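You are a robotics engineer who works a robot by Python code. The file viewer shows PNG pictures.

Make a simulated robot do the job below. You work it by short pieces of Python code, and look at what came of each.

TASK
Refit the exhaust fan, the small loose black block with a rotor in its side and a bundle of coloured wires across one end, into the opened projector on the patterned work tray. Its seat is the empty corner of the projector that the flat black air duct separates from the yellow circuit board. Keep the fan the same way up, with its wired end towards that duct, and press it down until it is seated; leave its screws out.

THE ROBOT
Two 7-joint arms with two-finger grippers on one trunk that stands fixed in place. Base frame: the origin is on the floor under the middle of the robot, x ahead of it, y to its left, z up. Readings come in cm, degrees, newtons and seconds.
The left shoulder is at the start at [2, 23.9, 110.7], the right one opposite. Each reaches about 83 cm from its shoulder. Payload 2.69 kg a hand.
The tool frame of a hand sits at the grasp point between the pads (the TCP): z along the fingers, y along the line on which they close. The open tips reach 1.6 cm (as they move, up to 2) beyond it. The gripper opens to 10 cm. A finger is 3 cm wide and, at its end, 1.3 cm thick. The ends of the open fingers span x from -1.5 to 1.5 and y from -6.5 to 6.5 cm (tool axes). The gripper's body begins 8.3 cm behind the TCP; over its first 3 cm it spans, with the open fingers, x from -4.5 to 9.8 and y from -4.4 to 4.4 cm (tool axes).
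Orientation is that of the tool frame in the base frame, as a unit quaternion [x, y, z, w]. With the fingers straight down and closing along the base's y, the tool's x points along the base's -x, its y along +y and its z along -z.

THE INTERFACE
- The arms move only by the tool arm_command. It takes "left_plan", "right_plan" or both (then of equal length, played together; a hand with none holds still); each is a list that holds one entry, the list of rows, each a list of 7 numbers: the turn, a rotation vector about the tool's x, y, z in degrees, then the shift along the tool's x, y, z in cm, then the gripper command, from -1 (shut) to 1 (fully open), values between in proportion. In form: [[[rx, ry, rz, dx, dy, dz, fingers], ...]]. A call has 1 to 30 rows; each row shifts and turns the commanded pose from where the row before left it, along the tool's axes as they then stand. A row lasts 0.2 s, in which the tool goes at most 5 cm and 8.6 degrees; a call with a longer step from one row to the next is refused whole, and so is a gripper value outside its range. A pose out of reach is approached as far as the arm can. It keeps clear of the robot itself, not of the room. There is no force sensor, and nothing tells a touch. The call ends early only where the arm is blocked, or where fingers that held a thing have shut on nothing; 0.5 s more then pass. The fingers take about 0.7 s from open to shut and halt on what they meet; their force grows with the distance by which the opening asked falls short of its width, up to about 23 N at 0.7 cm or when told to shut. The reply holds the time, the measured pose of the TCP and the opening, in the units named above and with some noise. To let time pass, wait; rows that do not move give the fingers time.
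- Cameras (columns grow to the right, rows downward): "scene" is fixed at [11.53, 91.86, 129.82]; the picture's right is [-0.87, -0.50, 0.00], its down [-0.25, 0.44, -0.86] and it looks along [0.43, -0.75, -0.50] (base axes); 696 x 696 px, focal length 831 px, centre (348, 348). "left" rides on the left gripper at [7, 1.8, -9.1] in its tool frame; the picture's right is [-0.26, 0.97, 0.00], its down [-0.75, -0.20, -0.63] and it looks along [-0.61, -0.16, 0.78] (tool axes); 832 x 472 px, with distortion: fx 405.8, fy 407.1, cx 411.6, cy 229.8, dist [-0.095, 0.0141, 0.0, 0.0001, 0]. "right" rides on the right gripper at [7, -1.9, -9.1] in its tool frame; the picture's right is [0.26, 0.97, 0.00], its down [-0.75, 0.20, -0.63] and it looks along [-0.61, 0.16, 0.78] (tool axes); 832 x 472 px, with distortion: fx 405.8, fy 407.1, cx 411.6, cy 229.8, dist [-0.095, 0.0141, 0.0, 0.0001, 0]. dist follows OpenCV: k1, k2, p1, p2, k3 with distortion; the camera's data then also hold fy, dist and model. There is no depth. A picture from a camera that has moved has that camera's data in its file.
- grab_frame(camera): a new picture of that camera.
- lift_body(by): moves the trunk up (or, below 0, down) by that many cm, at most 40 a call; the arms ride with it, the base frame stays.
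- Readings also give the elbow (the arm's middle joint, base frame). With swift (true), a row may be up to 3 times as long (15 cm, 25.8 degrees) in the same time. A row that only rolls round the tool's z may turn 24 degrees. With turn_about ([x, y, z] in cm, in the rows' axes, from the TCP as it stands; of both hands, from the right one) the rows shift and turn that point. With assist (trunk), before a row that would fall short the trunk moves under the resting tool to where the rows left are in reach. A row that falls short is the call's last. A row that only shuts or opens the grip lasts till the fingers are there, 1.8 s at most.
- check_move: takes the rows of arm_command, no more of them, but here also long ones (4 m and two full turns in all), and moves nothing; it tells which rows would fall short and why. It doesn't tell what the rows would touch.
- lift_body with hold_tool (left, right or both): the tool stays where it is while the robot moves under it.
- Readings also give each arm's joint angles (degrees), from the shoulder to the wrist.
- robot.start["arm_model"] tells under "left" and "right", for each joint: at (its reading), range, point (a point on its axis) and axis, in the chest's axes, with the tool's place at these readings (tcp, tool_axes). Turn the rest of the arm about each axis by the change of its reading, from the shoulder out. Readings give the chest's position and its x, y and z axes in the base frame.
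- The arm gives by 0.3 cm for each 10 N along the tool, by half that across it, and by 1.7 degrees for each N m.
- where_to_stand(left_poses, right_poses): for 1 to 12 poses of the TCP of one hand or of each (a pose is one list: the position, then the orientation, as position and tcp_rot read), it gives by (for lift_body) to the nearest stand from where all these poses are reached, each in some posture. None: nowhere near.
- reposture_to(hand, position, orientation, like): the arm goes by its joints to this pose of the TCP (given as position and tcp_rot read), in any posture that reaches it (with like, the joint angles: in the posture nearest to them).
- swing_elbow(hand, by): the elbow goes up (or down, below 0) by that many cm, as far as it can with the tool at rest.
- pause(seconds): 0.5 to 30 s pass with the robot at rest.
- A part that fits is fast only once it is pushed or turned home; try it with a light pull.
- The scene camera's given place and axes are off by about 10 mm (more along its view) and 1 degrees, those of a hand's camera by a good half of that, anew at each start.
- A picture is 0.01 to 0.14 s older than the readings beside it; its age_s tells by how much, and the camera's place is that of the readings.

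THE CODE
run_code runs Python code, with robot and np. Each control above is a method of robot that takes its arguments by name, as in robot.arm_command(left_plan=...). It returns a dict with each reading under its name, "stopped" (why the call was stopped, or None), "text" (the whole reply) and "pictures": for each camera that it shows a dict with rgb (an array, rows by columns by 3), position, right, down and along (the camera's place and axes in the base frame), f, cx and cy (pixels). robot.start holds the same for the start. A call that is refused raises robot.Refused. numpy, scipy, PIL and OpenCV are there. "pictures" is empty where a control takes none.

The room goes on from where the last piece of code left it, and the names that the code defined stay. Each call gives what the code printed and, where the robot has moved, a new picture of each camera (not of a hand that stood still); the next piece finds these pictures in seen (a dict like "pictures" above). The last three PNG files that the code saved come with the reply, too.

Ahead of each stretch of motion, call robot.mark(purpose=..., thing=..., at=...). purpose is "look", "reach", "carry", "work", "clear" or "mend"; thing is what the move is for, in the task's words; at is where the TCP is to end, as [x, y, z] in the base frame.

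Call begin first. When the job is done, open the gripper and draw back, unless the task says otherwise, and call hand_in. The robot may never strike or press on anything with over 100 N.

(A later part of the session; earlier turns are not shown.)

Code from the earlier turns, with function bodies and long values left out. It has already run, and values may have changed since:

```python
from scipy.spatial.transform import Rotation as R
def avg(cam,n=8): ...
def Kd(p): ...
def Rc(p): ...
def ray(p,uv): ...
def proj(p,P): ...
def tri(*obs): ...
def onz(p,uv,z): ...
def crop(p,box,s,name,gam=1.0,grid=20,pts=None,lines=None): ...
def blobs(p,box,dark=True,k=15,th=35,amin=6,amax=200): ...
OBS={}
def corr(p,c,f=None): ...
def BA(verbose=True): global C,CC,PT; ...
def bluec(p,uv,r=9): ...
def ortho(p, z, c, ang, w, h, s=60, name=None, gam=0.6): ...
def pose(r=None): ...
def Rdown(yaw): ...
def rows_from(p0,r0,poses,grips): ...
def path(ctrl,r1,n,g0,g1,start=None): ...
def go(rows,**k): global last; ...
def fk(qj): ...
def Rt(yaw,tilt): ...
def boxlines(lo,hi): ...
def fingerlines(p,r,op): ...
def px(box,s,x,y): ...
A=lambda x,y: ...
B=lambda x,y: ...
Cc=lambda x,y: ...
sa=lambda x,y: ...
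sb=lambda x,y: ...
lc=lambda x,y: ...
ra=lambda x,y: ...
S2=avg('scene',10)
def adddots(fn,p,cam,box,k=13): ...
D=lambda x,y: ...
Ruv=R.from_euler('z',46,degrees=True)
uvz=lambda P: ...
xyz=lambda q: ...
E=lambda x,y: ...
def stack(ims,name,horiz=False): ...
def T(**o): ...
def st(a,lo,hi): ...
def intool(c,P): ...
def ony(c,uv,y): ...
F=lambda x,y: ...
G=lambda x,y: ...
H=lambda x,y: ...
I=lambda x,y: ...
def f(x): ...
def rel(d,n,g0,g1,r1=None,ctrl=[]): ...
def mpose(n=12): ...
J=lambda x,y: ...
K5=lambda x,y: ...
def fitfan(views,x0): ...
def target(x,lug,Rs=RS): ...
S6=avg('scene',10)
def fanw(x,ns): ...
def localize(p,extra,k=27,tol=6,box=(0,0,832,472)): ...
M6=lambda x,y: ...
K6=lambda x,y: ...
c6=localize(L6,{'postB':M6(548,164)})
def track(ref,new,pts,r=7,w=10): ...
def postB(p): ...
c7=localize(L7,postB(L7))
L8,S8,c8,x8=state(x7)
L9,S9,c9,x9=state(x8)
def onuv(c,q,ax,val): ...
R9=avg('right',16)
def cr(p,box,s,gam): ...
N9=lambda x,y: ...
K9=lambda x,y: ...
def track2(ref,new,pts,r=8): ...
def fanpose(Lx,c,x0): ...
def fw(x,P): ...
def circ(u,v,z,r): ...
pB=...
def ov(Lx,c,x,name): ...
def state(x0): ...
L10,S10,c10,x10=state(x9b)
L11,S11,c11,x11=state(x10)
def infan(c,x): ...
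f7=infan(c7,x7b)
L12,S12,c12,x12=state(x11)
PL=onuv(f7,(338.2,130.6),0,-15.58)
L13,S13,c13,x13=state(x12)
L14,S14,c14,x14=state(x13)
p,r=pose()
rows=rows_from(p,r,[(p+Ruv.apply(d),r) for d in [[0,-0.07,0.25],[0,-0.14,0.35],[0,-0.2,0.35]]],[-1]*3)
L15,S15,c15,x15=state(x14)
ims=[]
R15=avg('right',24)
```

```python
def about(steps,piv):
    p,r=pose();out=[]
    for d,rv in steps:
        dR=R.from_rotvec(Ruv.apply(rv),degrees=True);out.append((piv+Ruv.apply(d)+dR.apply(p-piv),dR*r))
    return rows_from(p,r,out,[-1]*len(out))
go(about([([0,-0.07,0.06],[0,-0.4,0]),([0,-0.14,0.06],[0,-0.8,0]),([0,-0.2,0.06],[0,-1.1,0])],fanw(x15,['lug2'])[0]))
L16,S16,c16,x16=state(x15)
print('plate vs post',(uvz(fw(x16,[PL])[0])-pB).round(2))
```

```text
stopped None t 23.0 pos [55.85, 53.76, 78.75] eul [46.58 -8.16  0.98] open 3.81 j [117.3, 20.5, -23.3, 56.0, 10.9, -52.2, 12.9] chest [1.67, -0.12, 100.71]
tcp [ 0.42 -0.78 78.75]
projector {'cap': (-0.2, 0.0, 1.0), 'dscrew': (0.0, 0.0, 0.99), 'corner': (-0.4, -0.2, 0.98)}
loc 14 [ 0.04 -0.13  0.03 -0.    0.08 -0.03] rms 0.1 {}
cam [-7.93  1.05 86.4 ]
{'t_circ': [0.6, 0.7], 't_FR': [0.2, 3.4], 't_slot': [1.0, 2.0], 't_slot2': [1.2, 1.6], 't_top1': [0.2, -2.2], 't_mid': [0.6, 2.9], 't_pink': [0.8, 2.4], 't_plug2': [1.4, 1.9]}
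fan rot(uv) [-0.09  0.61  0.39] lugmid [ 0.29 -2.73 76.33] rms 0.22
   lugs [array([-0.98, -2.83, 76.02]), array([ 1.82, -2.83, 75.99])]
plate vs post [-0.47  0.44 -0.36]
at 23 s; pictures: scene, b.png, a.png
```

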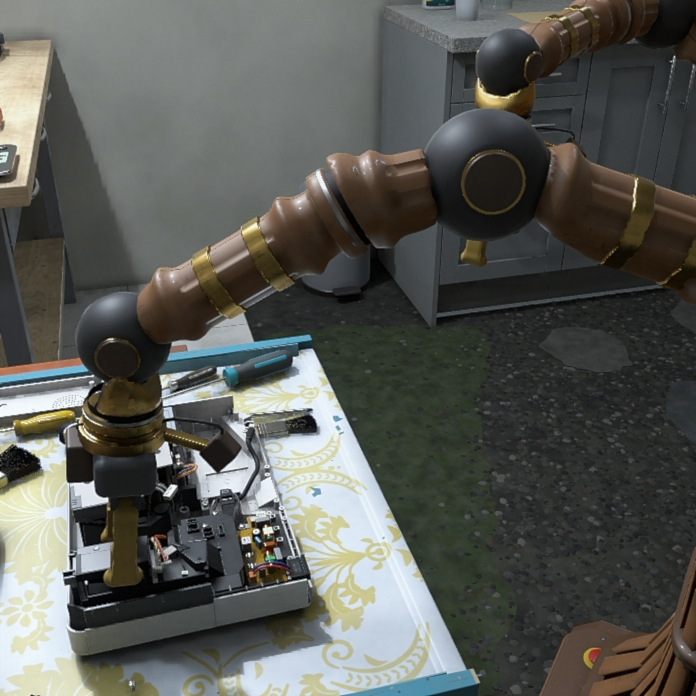

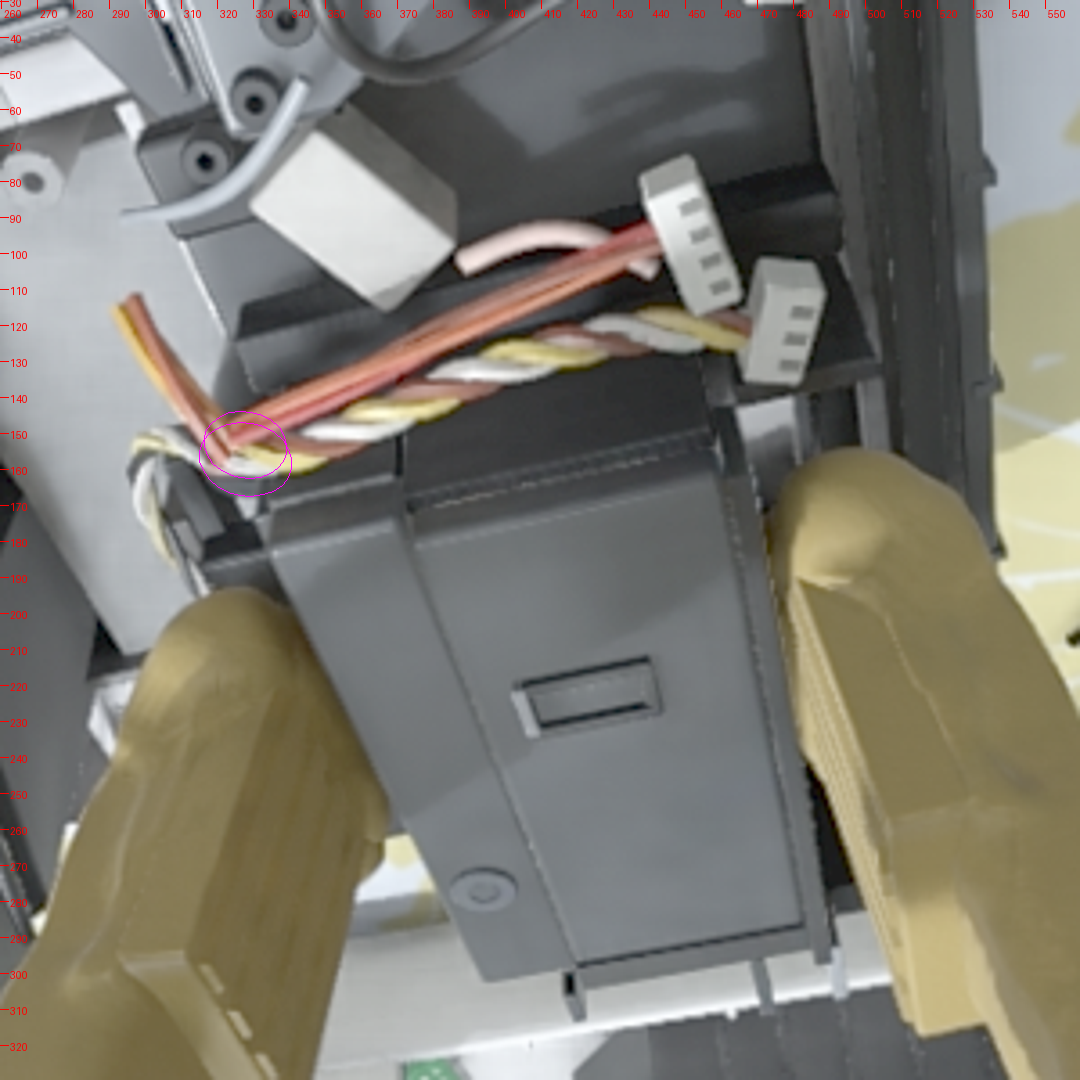

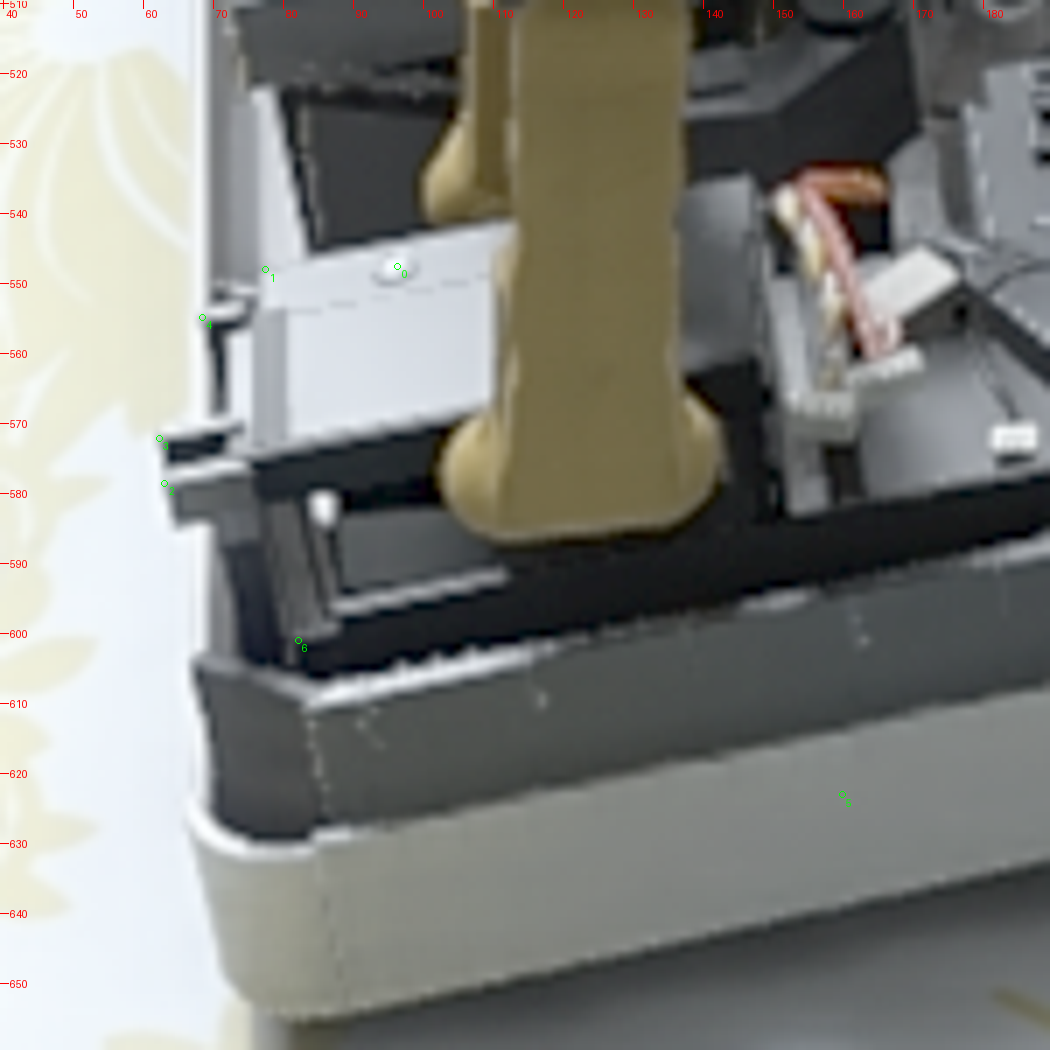

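```python
robot.mark(purpose="work",thing="exhaust fan",at=(pose()[0]-[0,0,0.2]).tolist())
go(rel([0,0.1,-1.0],4,-1,-1))
L17,S17,c17,x17=state(x16)
```

```text
stopped None t 23.9 pos [55.83, 53.73, 78.74] eul [46.47 -8.68  1.02] open 3.81 j [117.1, 20.5, -23.3, 56.0, 10.9, -51.6, 12.9] chest [1.55, -0.03, 100.72]
tcp [ 0.38 -0.78 78.74]
projector {'cap': (-0.2, 0.0, 1.0), 'dscrew': (0.0, 0.0, 0.99), 'corner': (-0.4, -0.2, 0.98)}
loc 14 [-0.08 -0.15  0.03 -0.21  0.06 -0.08] rms 0.11 {}
cam [-8.04  1.05 86.32]
{'t_circ': [0.5, 0.5], 't_FR': [0.3, 3.6], 't_slot': [1.0, 2.1], 't_slot2': [1.1, 1.8], 't_top1': [0.5, -2.4], 't_mid': [0.5, 3.5], 't_pink': [1.2, 2.6], 't_plug2': [1.5, 2.3]}
fan rot(uv) [0.18 0.32 0.38] lugmid [ 0.26 -2.73 76.33] rms 0.28
   lugs [array([-1.01, -2.82, 76.01]), array([ 1.79, -2.83, 76.  ])]
at 24 s; pictures: scene, b.png, a.png
```

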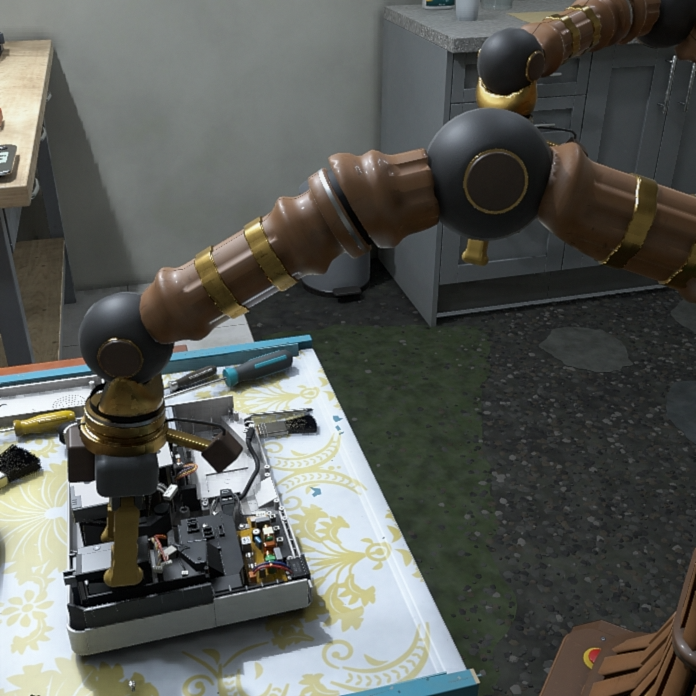

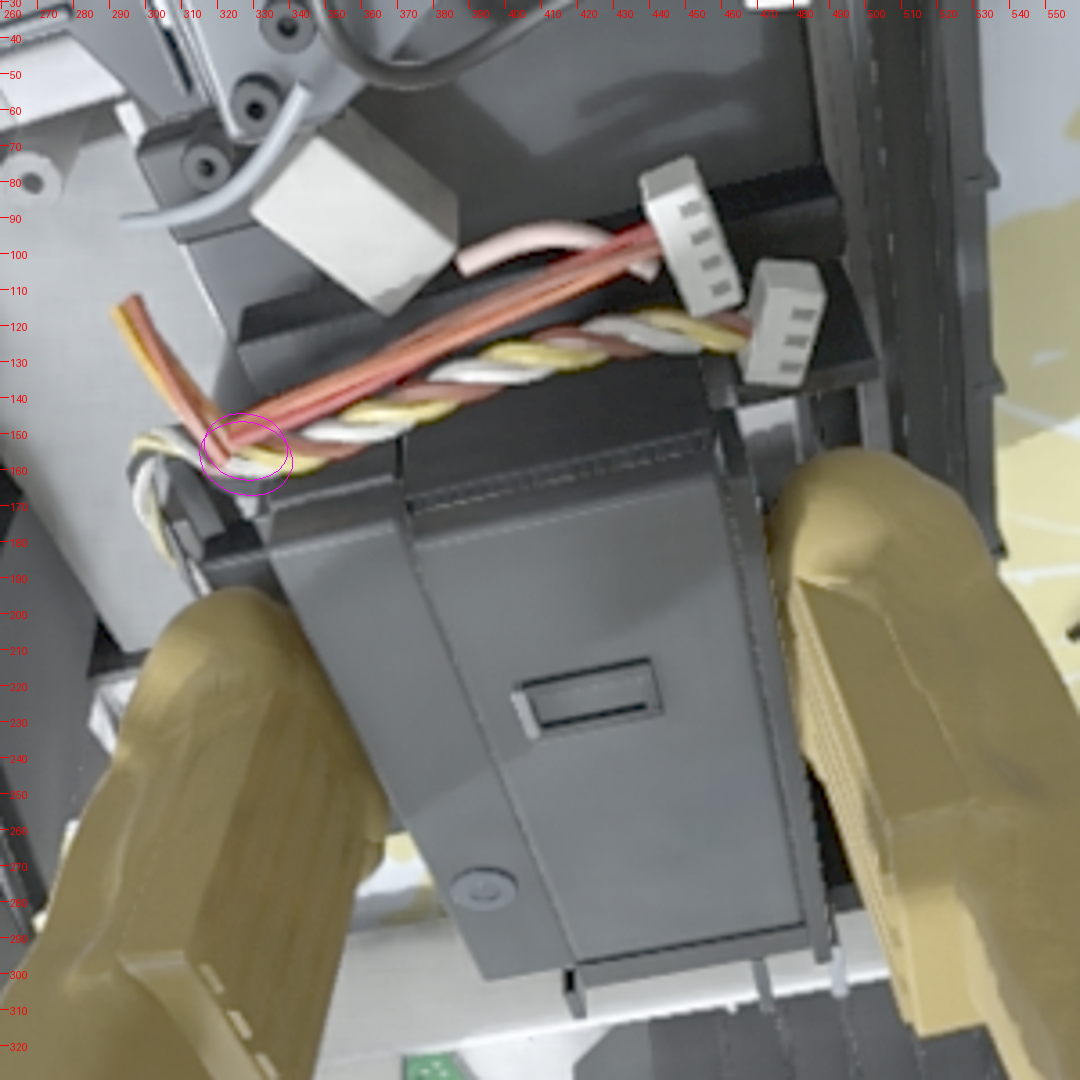

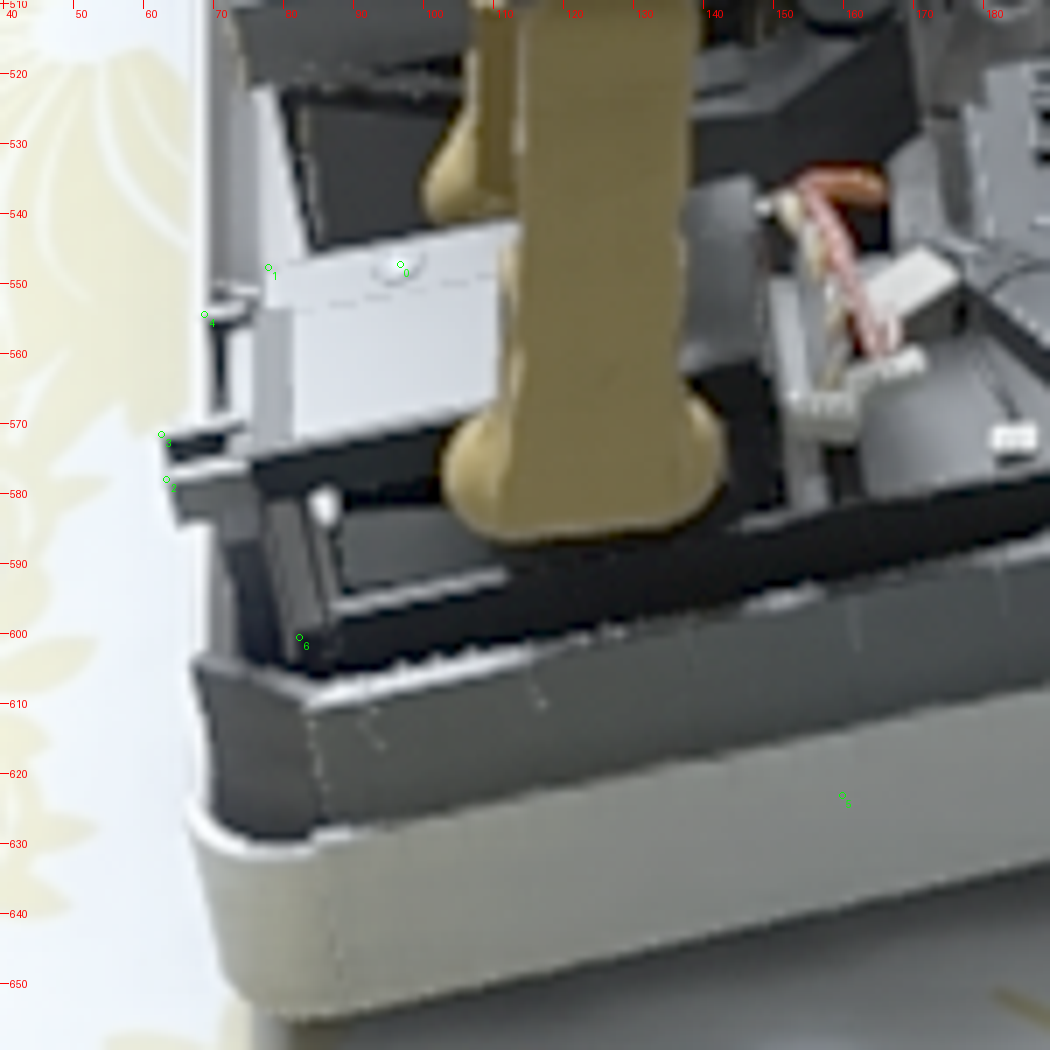

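```python
robot.mark(purpose="work",thing="exhaust fan",at=(pose()[0]+[0,0,0.1]).tolist())
go(rel([0,0.05,1.5],4,-1,-1))
L18,S18,c18,x18=state(x17)
```

```text
stopped None t 25.0 pos [55.83, 53.73, 78.74] eul [46.48 -8.53  0.96] open 3.81 j [118.1, 20.3, -23.4, 57.4, 10.8, -51.0, 12.8] chest [1.84, 0.08, 100.67]
tcp [ 0.38 -0.78 78.74]
projector {'cap': (-0.2, 0.0, 1.0), 'dscrew': (0.0, 0.0, 0.99), 'corner': (-0.6, -0.2, 0.98)}
loc 14 [-0.07 -0.12 -0.01 -0.15  0.12  0.03] rms 0.09 {}
cam [-8.02  1.06 86.3 ]
{'t_circ': [0.3, 0.6], 't_FR': [0.2, 3.4], 't_slot': [0.9, 2.1], 't_slot2': [0.9, 1.9], 't_top1': [0.2, -1.7], 't_mid': [0.2, 3.4], 't_pink': [0.8, 2.6], 't_plug2': [1.3, 2.3]}
fan rot(uv) [0.1  0.18 0.35] lugmid [ 0.27 -2.75 76.31] rms 0.21
   lugs [array([-1.  , -2.85, 75.99]), array([ 1.8 , -2.85, 75.98])]
at 25 s; pictures: scene, b.png, a.png
```

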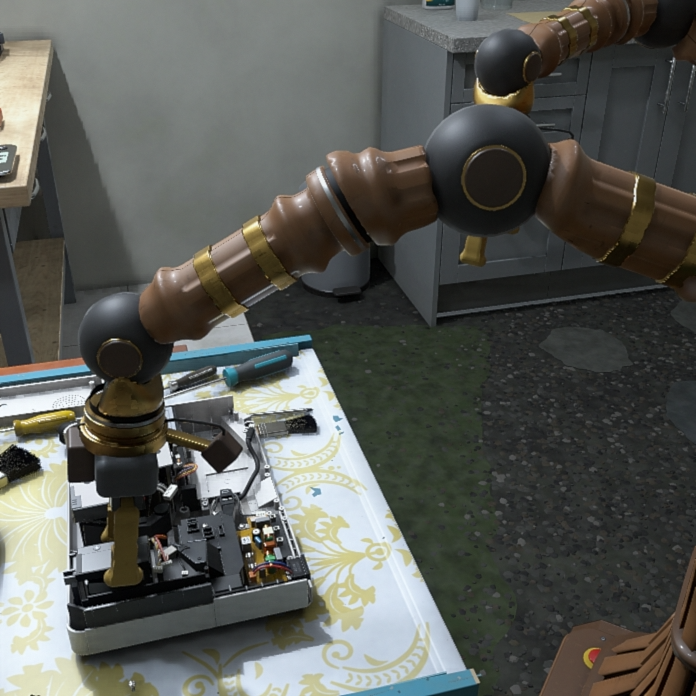

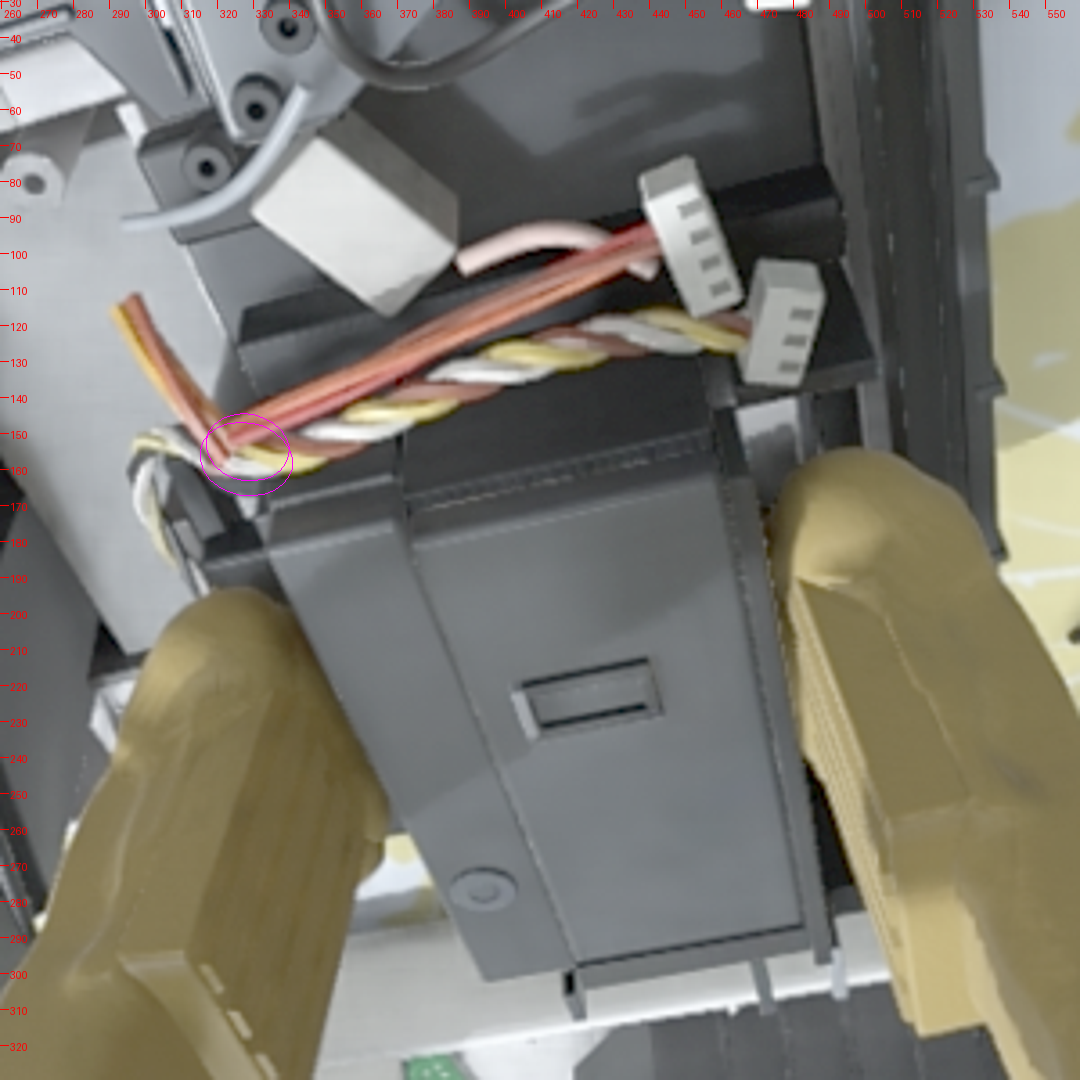

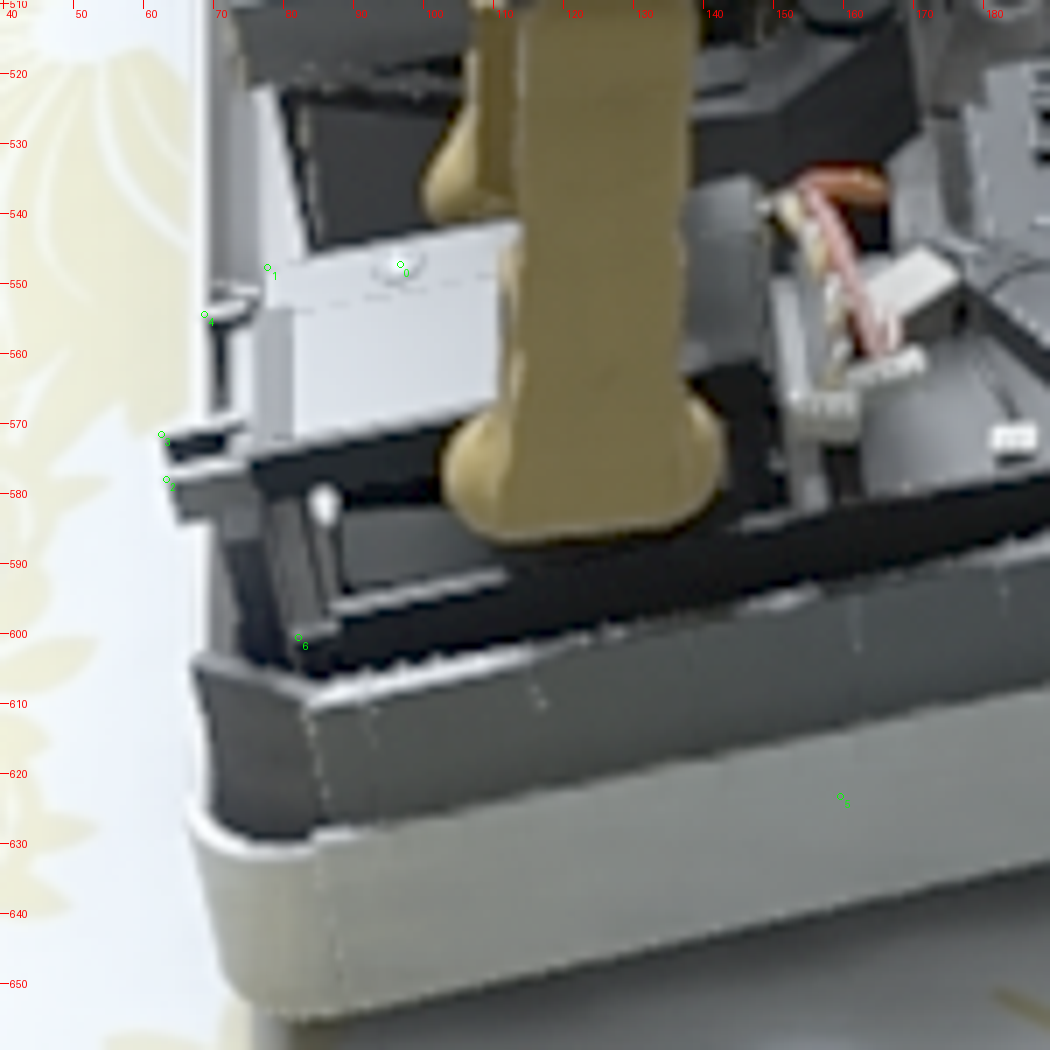

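```python
for n,Sx in [(6,S6),(8,S8),(9,S9),(10,S10),(11,S11),(12,S12),(13,S13),(14,S14),(15,S15),(16,S16),(17,S17),(18,S18)]:
    d=track2(S2,Sx,{'a':(464,259),'b':(483,260)},r=6);print(n,{k:v.round(2).tolist() for k,v in d.items()})
d=track2(S17,S18,{'fin':(66,578),'plug':(166,562),'red':(160,536),'circ':(96,547)},r=6);print({k:v.round(2).tolist() for k,v in d.items()})
```

```text
6 {'a': [-0.05, 0.18], 'b': [-0.08, 0.08]}
8 {'a': [-0.01, 0.16], 'b': [0.09, 0.08]}
9 {'a': [1.62, -0.18], 'b': [1.52, -0.21]}
10 {'a': [-0.07, 0.33], 'b': [-0.18, 0.29]}
11 {'a': [0.94, 0.1], 'b': [1.03, 0.12]}
12 {'a': [0.15, 0.31], 'b': [0.05, 0.21]}
13 {'a': [0.2, 0.23], 'b': [0.2, 0.08]}
14 {'a': [0.77, 0.09], 'b': [0.77, 0.05]}
15 {'a': [0.63, 0.1], 'b': [0.6, 0.05]}
16 {'a': [0.69, 0.09], 'b': [0.63, 0.11]}
17 {'a': [2.05, -0.1], 'b': [2.05, -0.23]}
18 {'a': [-0.06, 0.28], 'b': [-0.18, 0.27]}
{'fin': [0.08, -0.09], 'plug': [0.12, -0.03], 'red': [0.12, -0.03], 'circ': [-0.09, -0.04]}
at 25 s; pictures: none, as the robot has not moved
```

```python
go(rel([0,0,0.27],2,-1,-1))
L19,S19,c19,x19=state(x18)
def gauge(Sx):
    d=track2(S2,Sx,{'a':(464,259),'b':(483,260)},r=6);print('gauge',{k:v.round(2).tolist() for k,v in d.items()})
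    d=track2(S17,Sx,{'fin':(66,578),'plug':(166,562),'red':(160,536),'circ':(96,547)},r=6);print('fan px',{k:v.round(2).tolist() for k,v in d.items()})
gauge(S19)
```

```text
stopped None t 25.7 pos [56.01, 53.89, 79.15] eul [46.62 -8.81  0.45] open 3.81 j [118.5, 20.6, -23.4, 57.2, 10.9, -51.3, 12.6] chest [1.82, 0.06, 100.69]
tcp [ 0.62 -0.8  79.15]
projector {'cap': (-0.2, 0.0, 1.0), 'dscrew': (0.0, 0.0, 0.99), 'corner': (-0.4, -0.2, 0.98)}
loc 16 [-0.04 -0.11  0.07 -0.11  0.15  0.01] rms 0.09 {}
cam [-7.9   1.12 86.78]
{'t_circ': [0.3, 0.7], 't_FR': [0.2, 3.5], 't_slot': [0.9, 2.2], 't_slot2': [0.9, 1.9], 't_top1': [0.3, -2.6], 't_mid': [0.1, 3.5], 't_pink': [-0.1, 2.8], 't_plug2': [1.3, 2.3]}
fan rot(uv) [-0.49  0.31  0.47] lugmid [ 0.41 -2.77 76.84] rms 0.27
   lugs [array([-0.85, -2.87, 76.53]), array([ 1.95, -2.87, 76.52])]
gauge {'a': [0.04, 0.3], 'b': [-0.07, 0.22]}
fan px {'fin': [-2.9, -4.12], 'plug': [-2.0, -3.33], 'red': [-2.46, -3.99], 'circ': [-2.85, -4.16]}
at 26 s; pictures: scene, left, b.png, a.png
```

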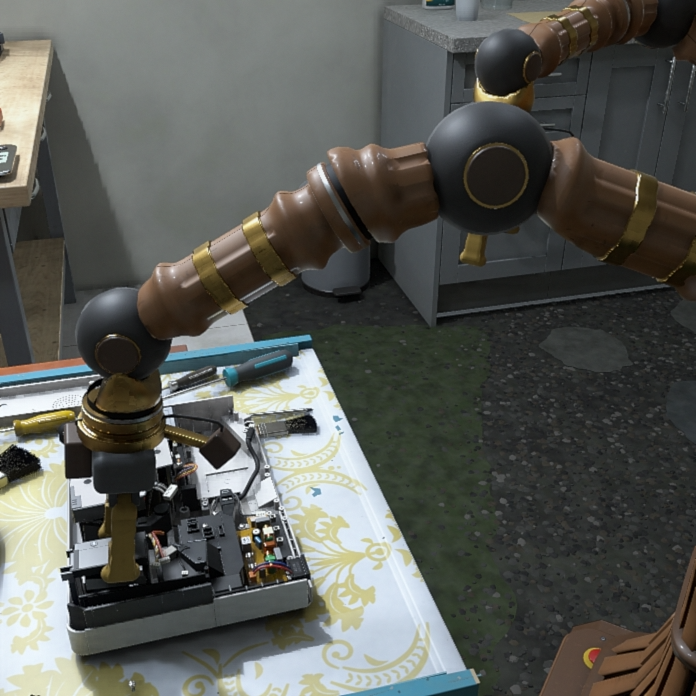

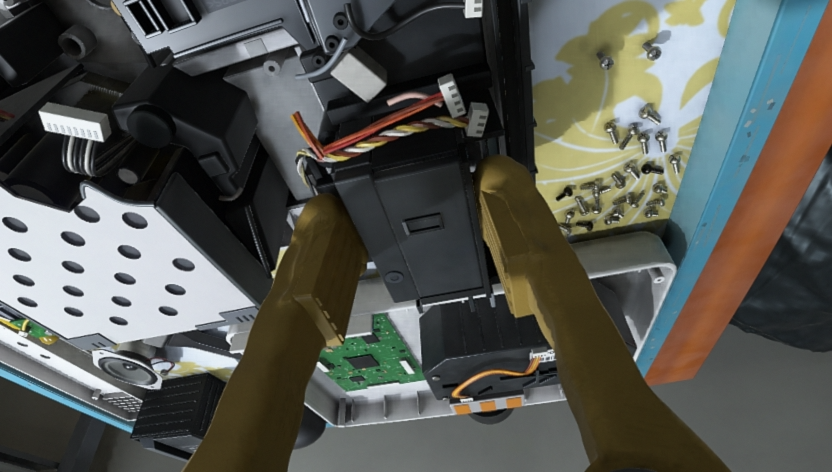

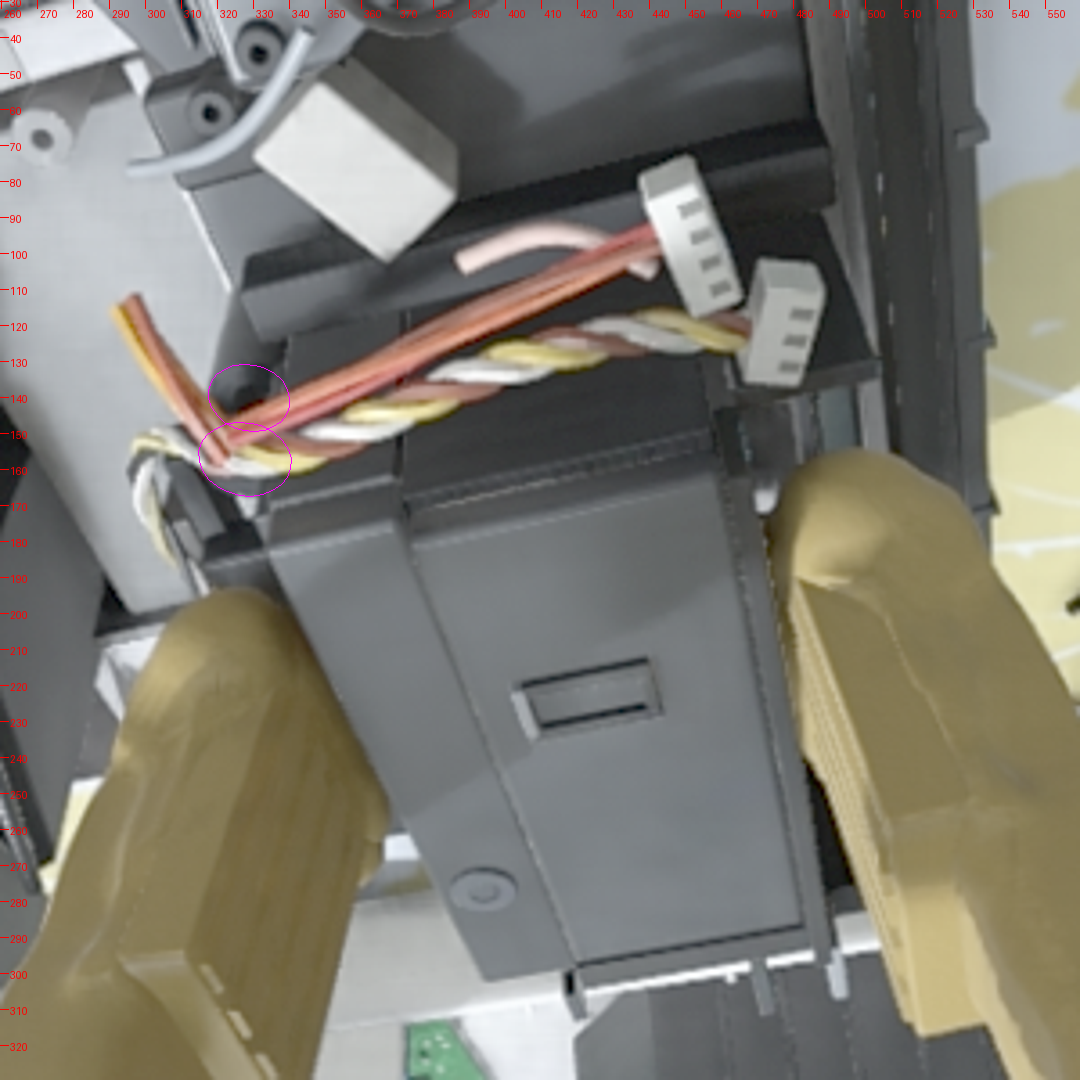

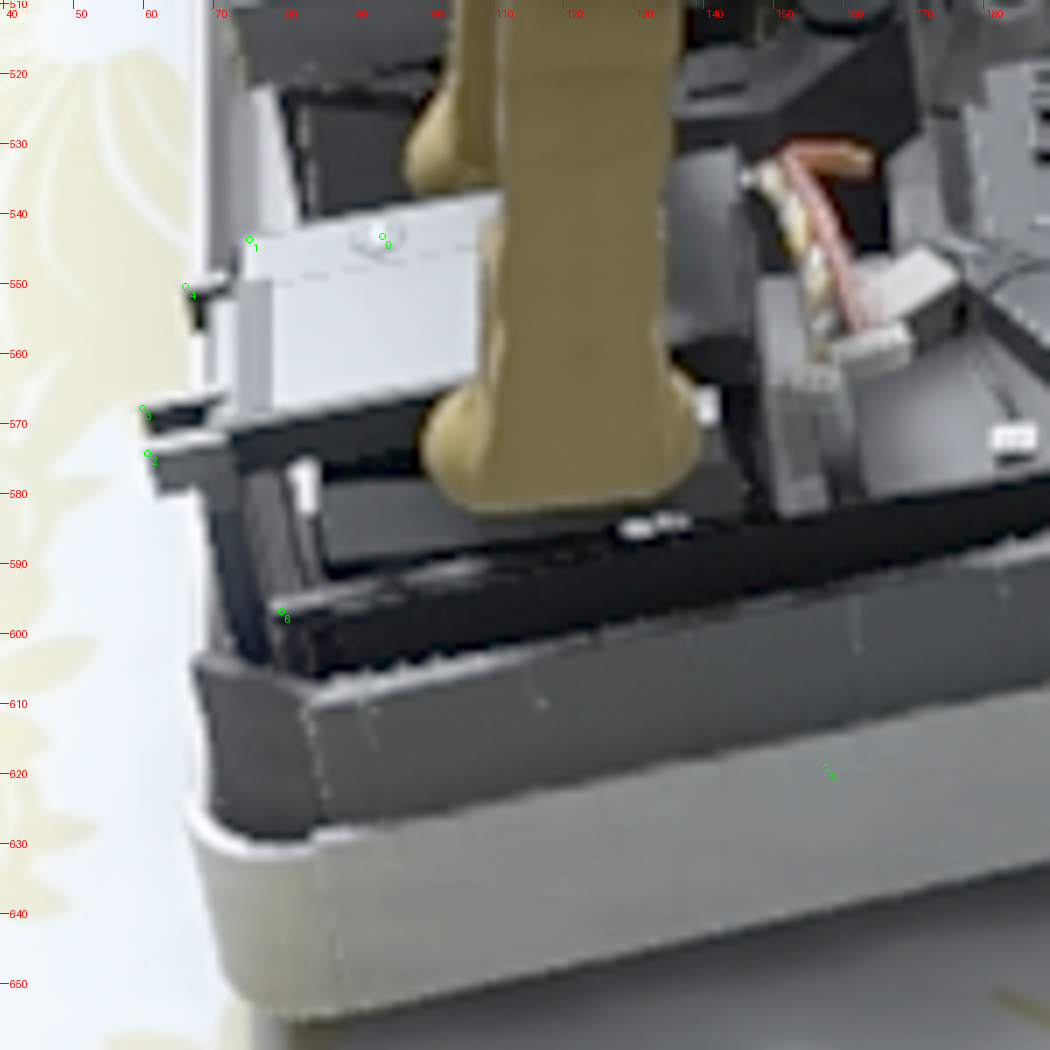

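```python
RSEAT=R.from_rotvec(Ruv.apply([0.0,0.2,0.45]),degrees=True)
pt,rt=target(x19,[0.30,-2.75,81.2],RSEAT)
robot.mark(purpose="mend",thing="exhaust fan",at=pt.tolist())
go(path([pt],rt,5,-1,-1))
L20,S20,c20,x20=state(x19);gauge(S20)
```

```text
stopped None t 27.1 pos [55.82, 53.79, 83.69] eul [46.48 -8.63  0.91] open 3.81 j [122.9, 19.5, -25.1, 56.9, 9.7, -55.9, 13.2] chest [1.81, 0.06, 100.69]
tcp [ 0.42 -0.74 83.69]
projector {'cap': (-0.2, 0.0, 1.0), 'dscrew': (0.0, 0.0, 0.99), 'corner': (-0.4, -0.2, 0.99)}
loc 19 [-0.05 -0.16 -0.01 -0.08  0.05  0.06] rms 0.07 {}
cam [-7.99  1.07 91.19]
{'t_circ': [0.3, 0.6], 't_FR': [-0.4, 3.4], 't_slot': [0.9, 2.2], 't_slot2': [0.9, 1.9], 't_top1': [0.0, -1.2], 't_mid': [0.2, 3.5], 't_pink': [-0.1, 2.8], 't_plug2': [1.2, 2.3]}
fan rot(uv) [0.29 0.05 0.47] lugmid [ 0.32 -2.72 81.22] rms 0.11
   lugs [array([-0.94, -2.82, 80.9 ]), array([ 1.86, -2.82, 80.89])]
gauge {'a': [0.15, 0.3], 'b': [-0.02, 0.3]}
fan px {'fin': [5.38, 4.35], 'plug': [-10.04, -11.46], 'red': [-0.08, 3.86], 'circ': [-10.59, -4.14]}
at 27 s; pictures: scene, left, b.png, a.png
```

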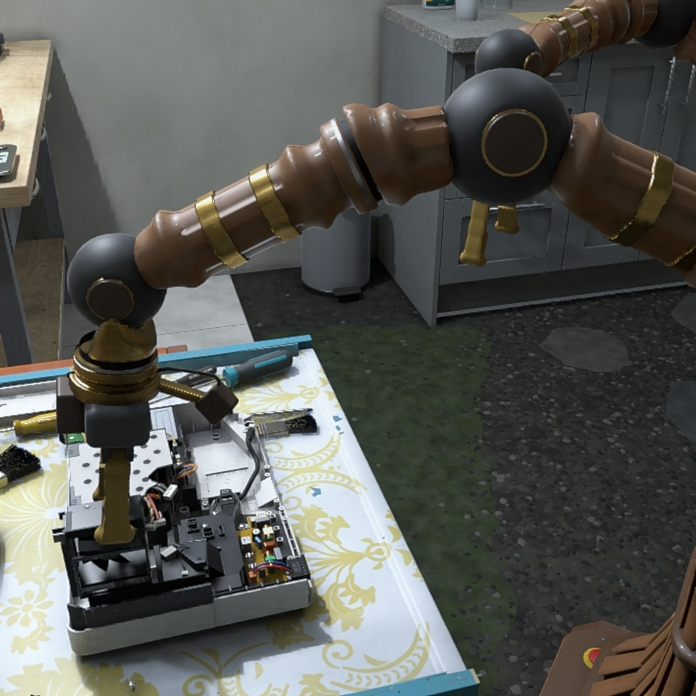

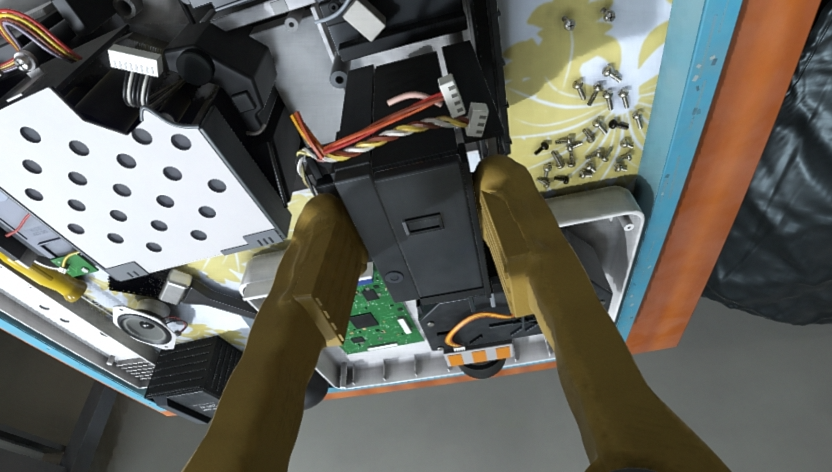

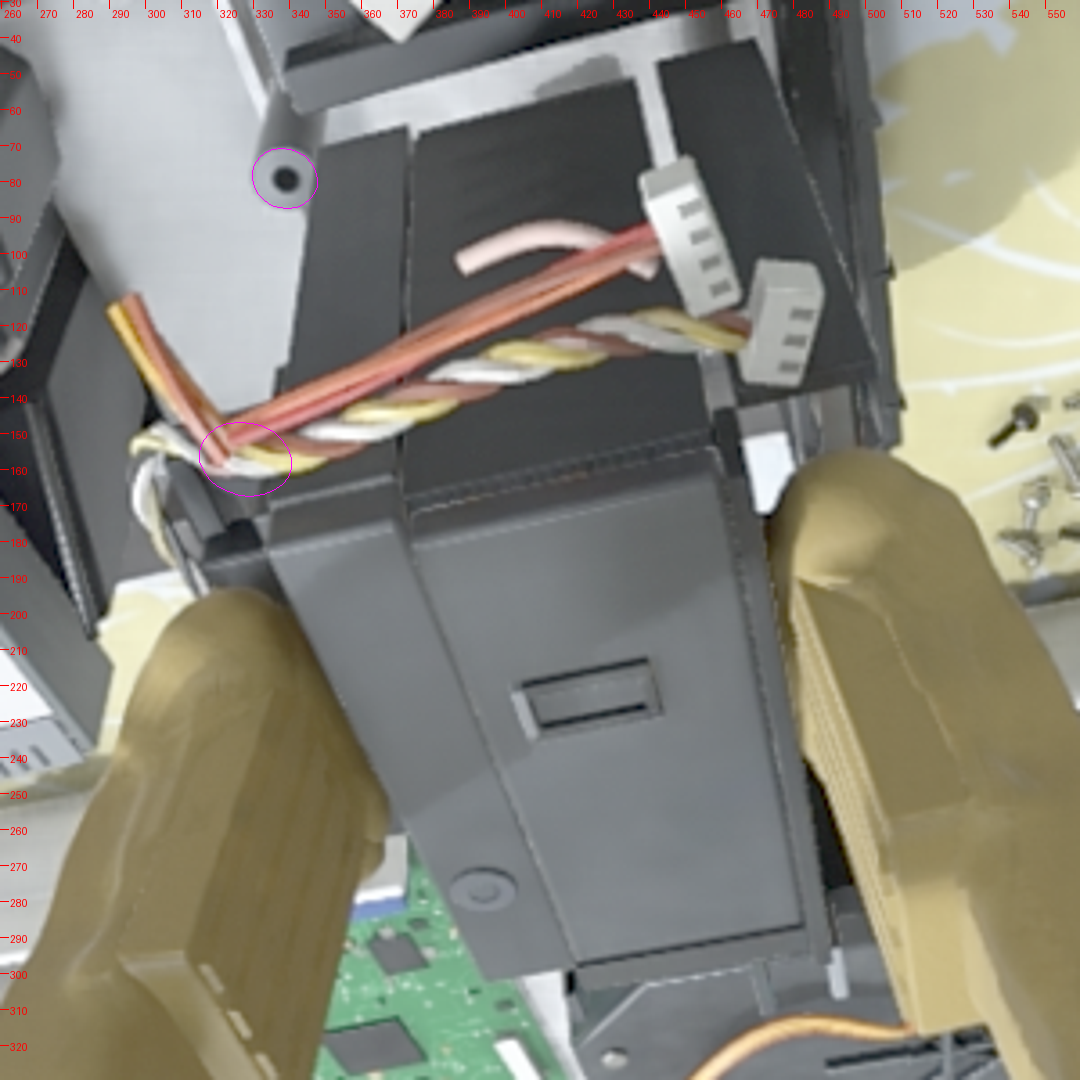

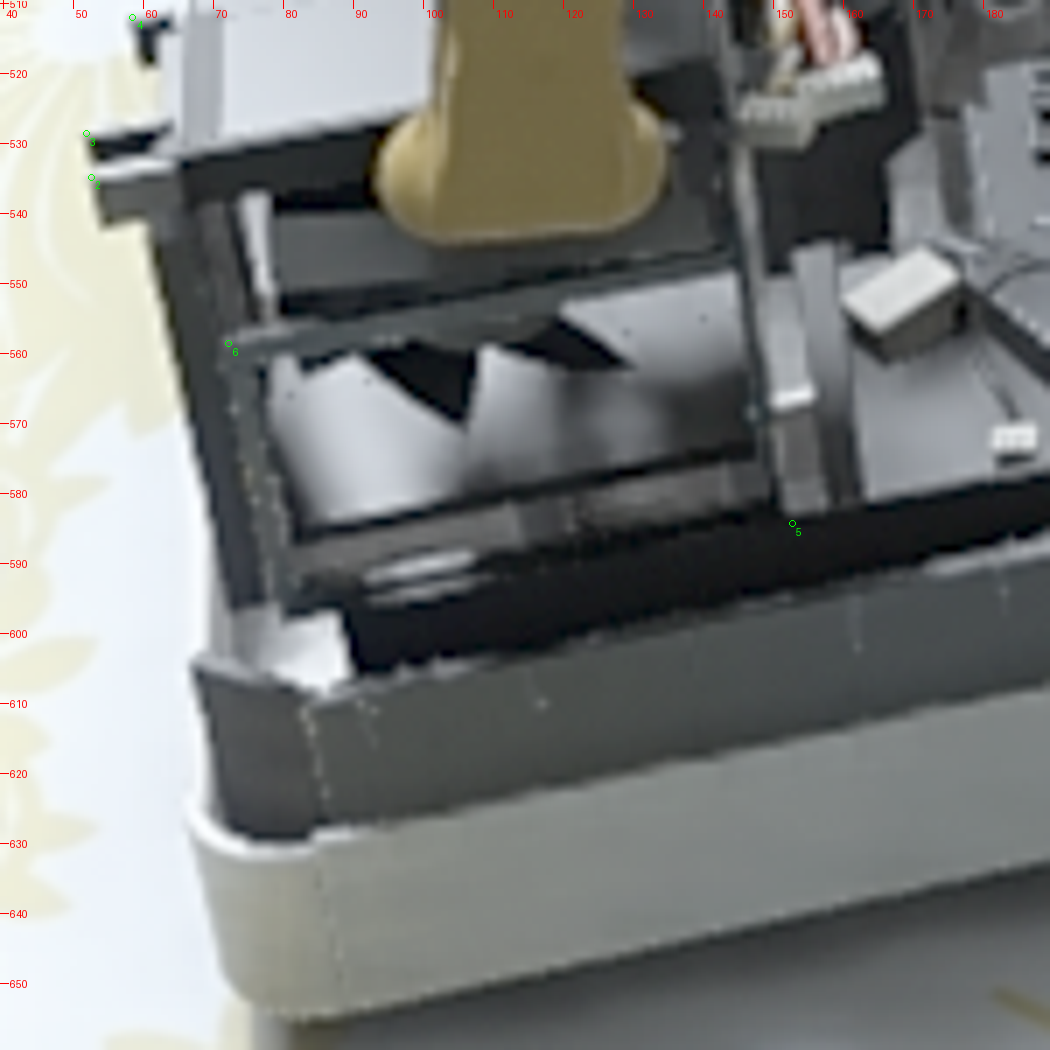

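```python
robot.mark(purpose="work",thing="exhaust fan",at=(pose()[0]-[0,0,4.95]).tolist())
go(rel([0,0,-4.5],6,-1,-1))
L21,S21,c21,x21=state(x20);gauge(S21)
print('plate vs post',(uvz(fw(x21,[PL])[0])-pB).round(2))
```

```text
stopped None t 28.7 pos [55.87, 53.86, 79.19] eul [46.48 -8.63  0.91] open 3.81 j [118.6, 20.3, -23.4, 57.5, 10.4, -51.2, 13.0] chest [1.82, 0.07, 100.69]
tcp [ 0.5  -0.72 79.19]
projector {'cap': (-0.2, 0.0, 1.0), 'dscrew': (0.0, 0.0, 0.99), 'corner': (-0.4, -0.2, 0.98)}
loc 15 [-0.02 -0.1   0.03 -0.2   0.09  0.02] rms 0.09 {}
cam [-8.01  1.08 86.69]
{'t_circ': [0.3, 0.6], 't_FR': [0.2, 3.5], 't_slot': [0.8, 2.1], 't_slot2': [0.9, 1.9], 't_top1': [0.3, -2.3], 't_mid': [0.1, 3.5], 't_pink': [-0.1, 2.9], 't_plug2': [1.2, 2.3]}
fan rot(uv) [0.03 0.23 0.46] lugmid [ 0.31 -2.73 76.72] rms 0.23
   lugs [array([-0.96, -2.83, 76.4 ]), array([ 1.84, -2.83, 76.39])]
gauge {'a': [-0.02, 0.35], 'b': [-0.13, 0.31]}
fan px {'fin': [-1.29, -3.7], 'plug': [-0.89, -2.94], 'red': [-0.92, -3.2], 'circ': [-1.37, -3.47]}
plate vs post [-0.44  0.44  0.01]
at 29 s; pictures: scene, left, b.png, a.png
```

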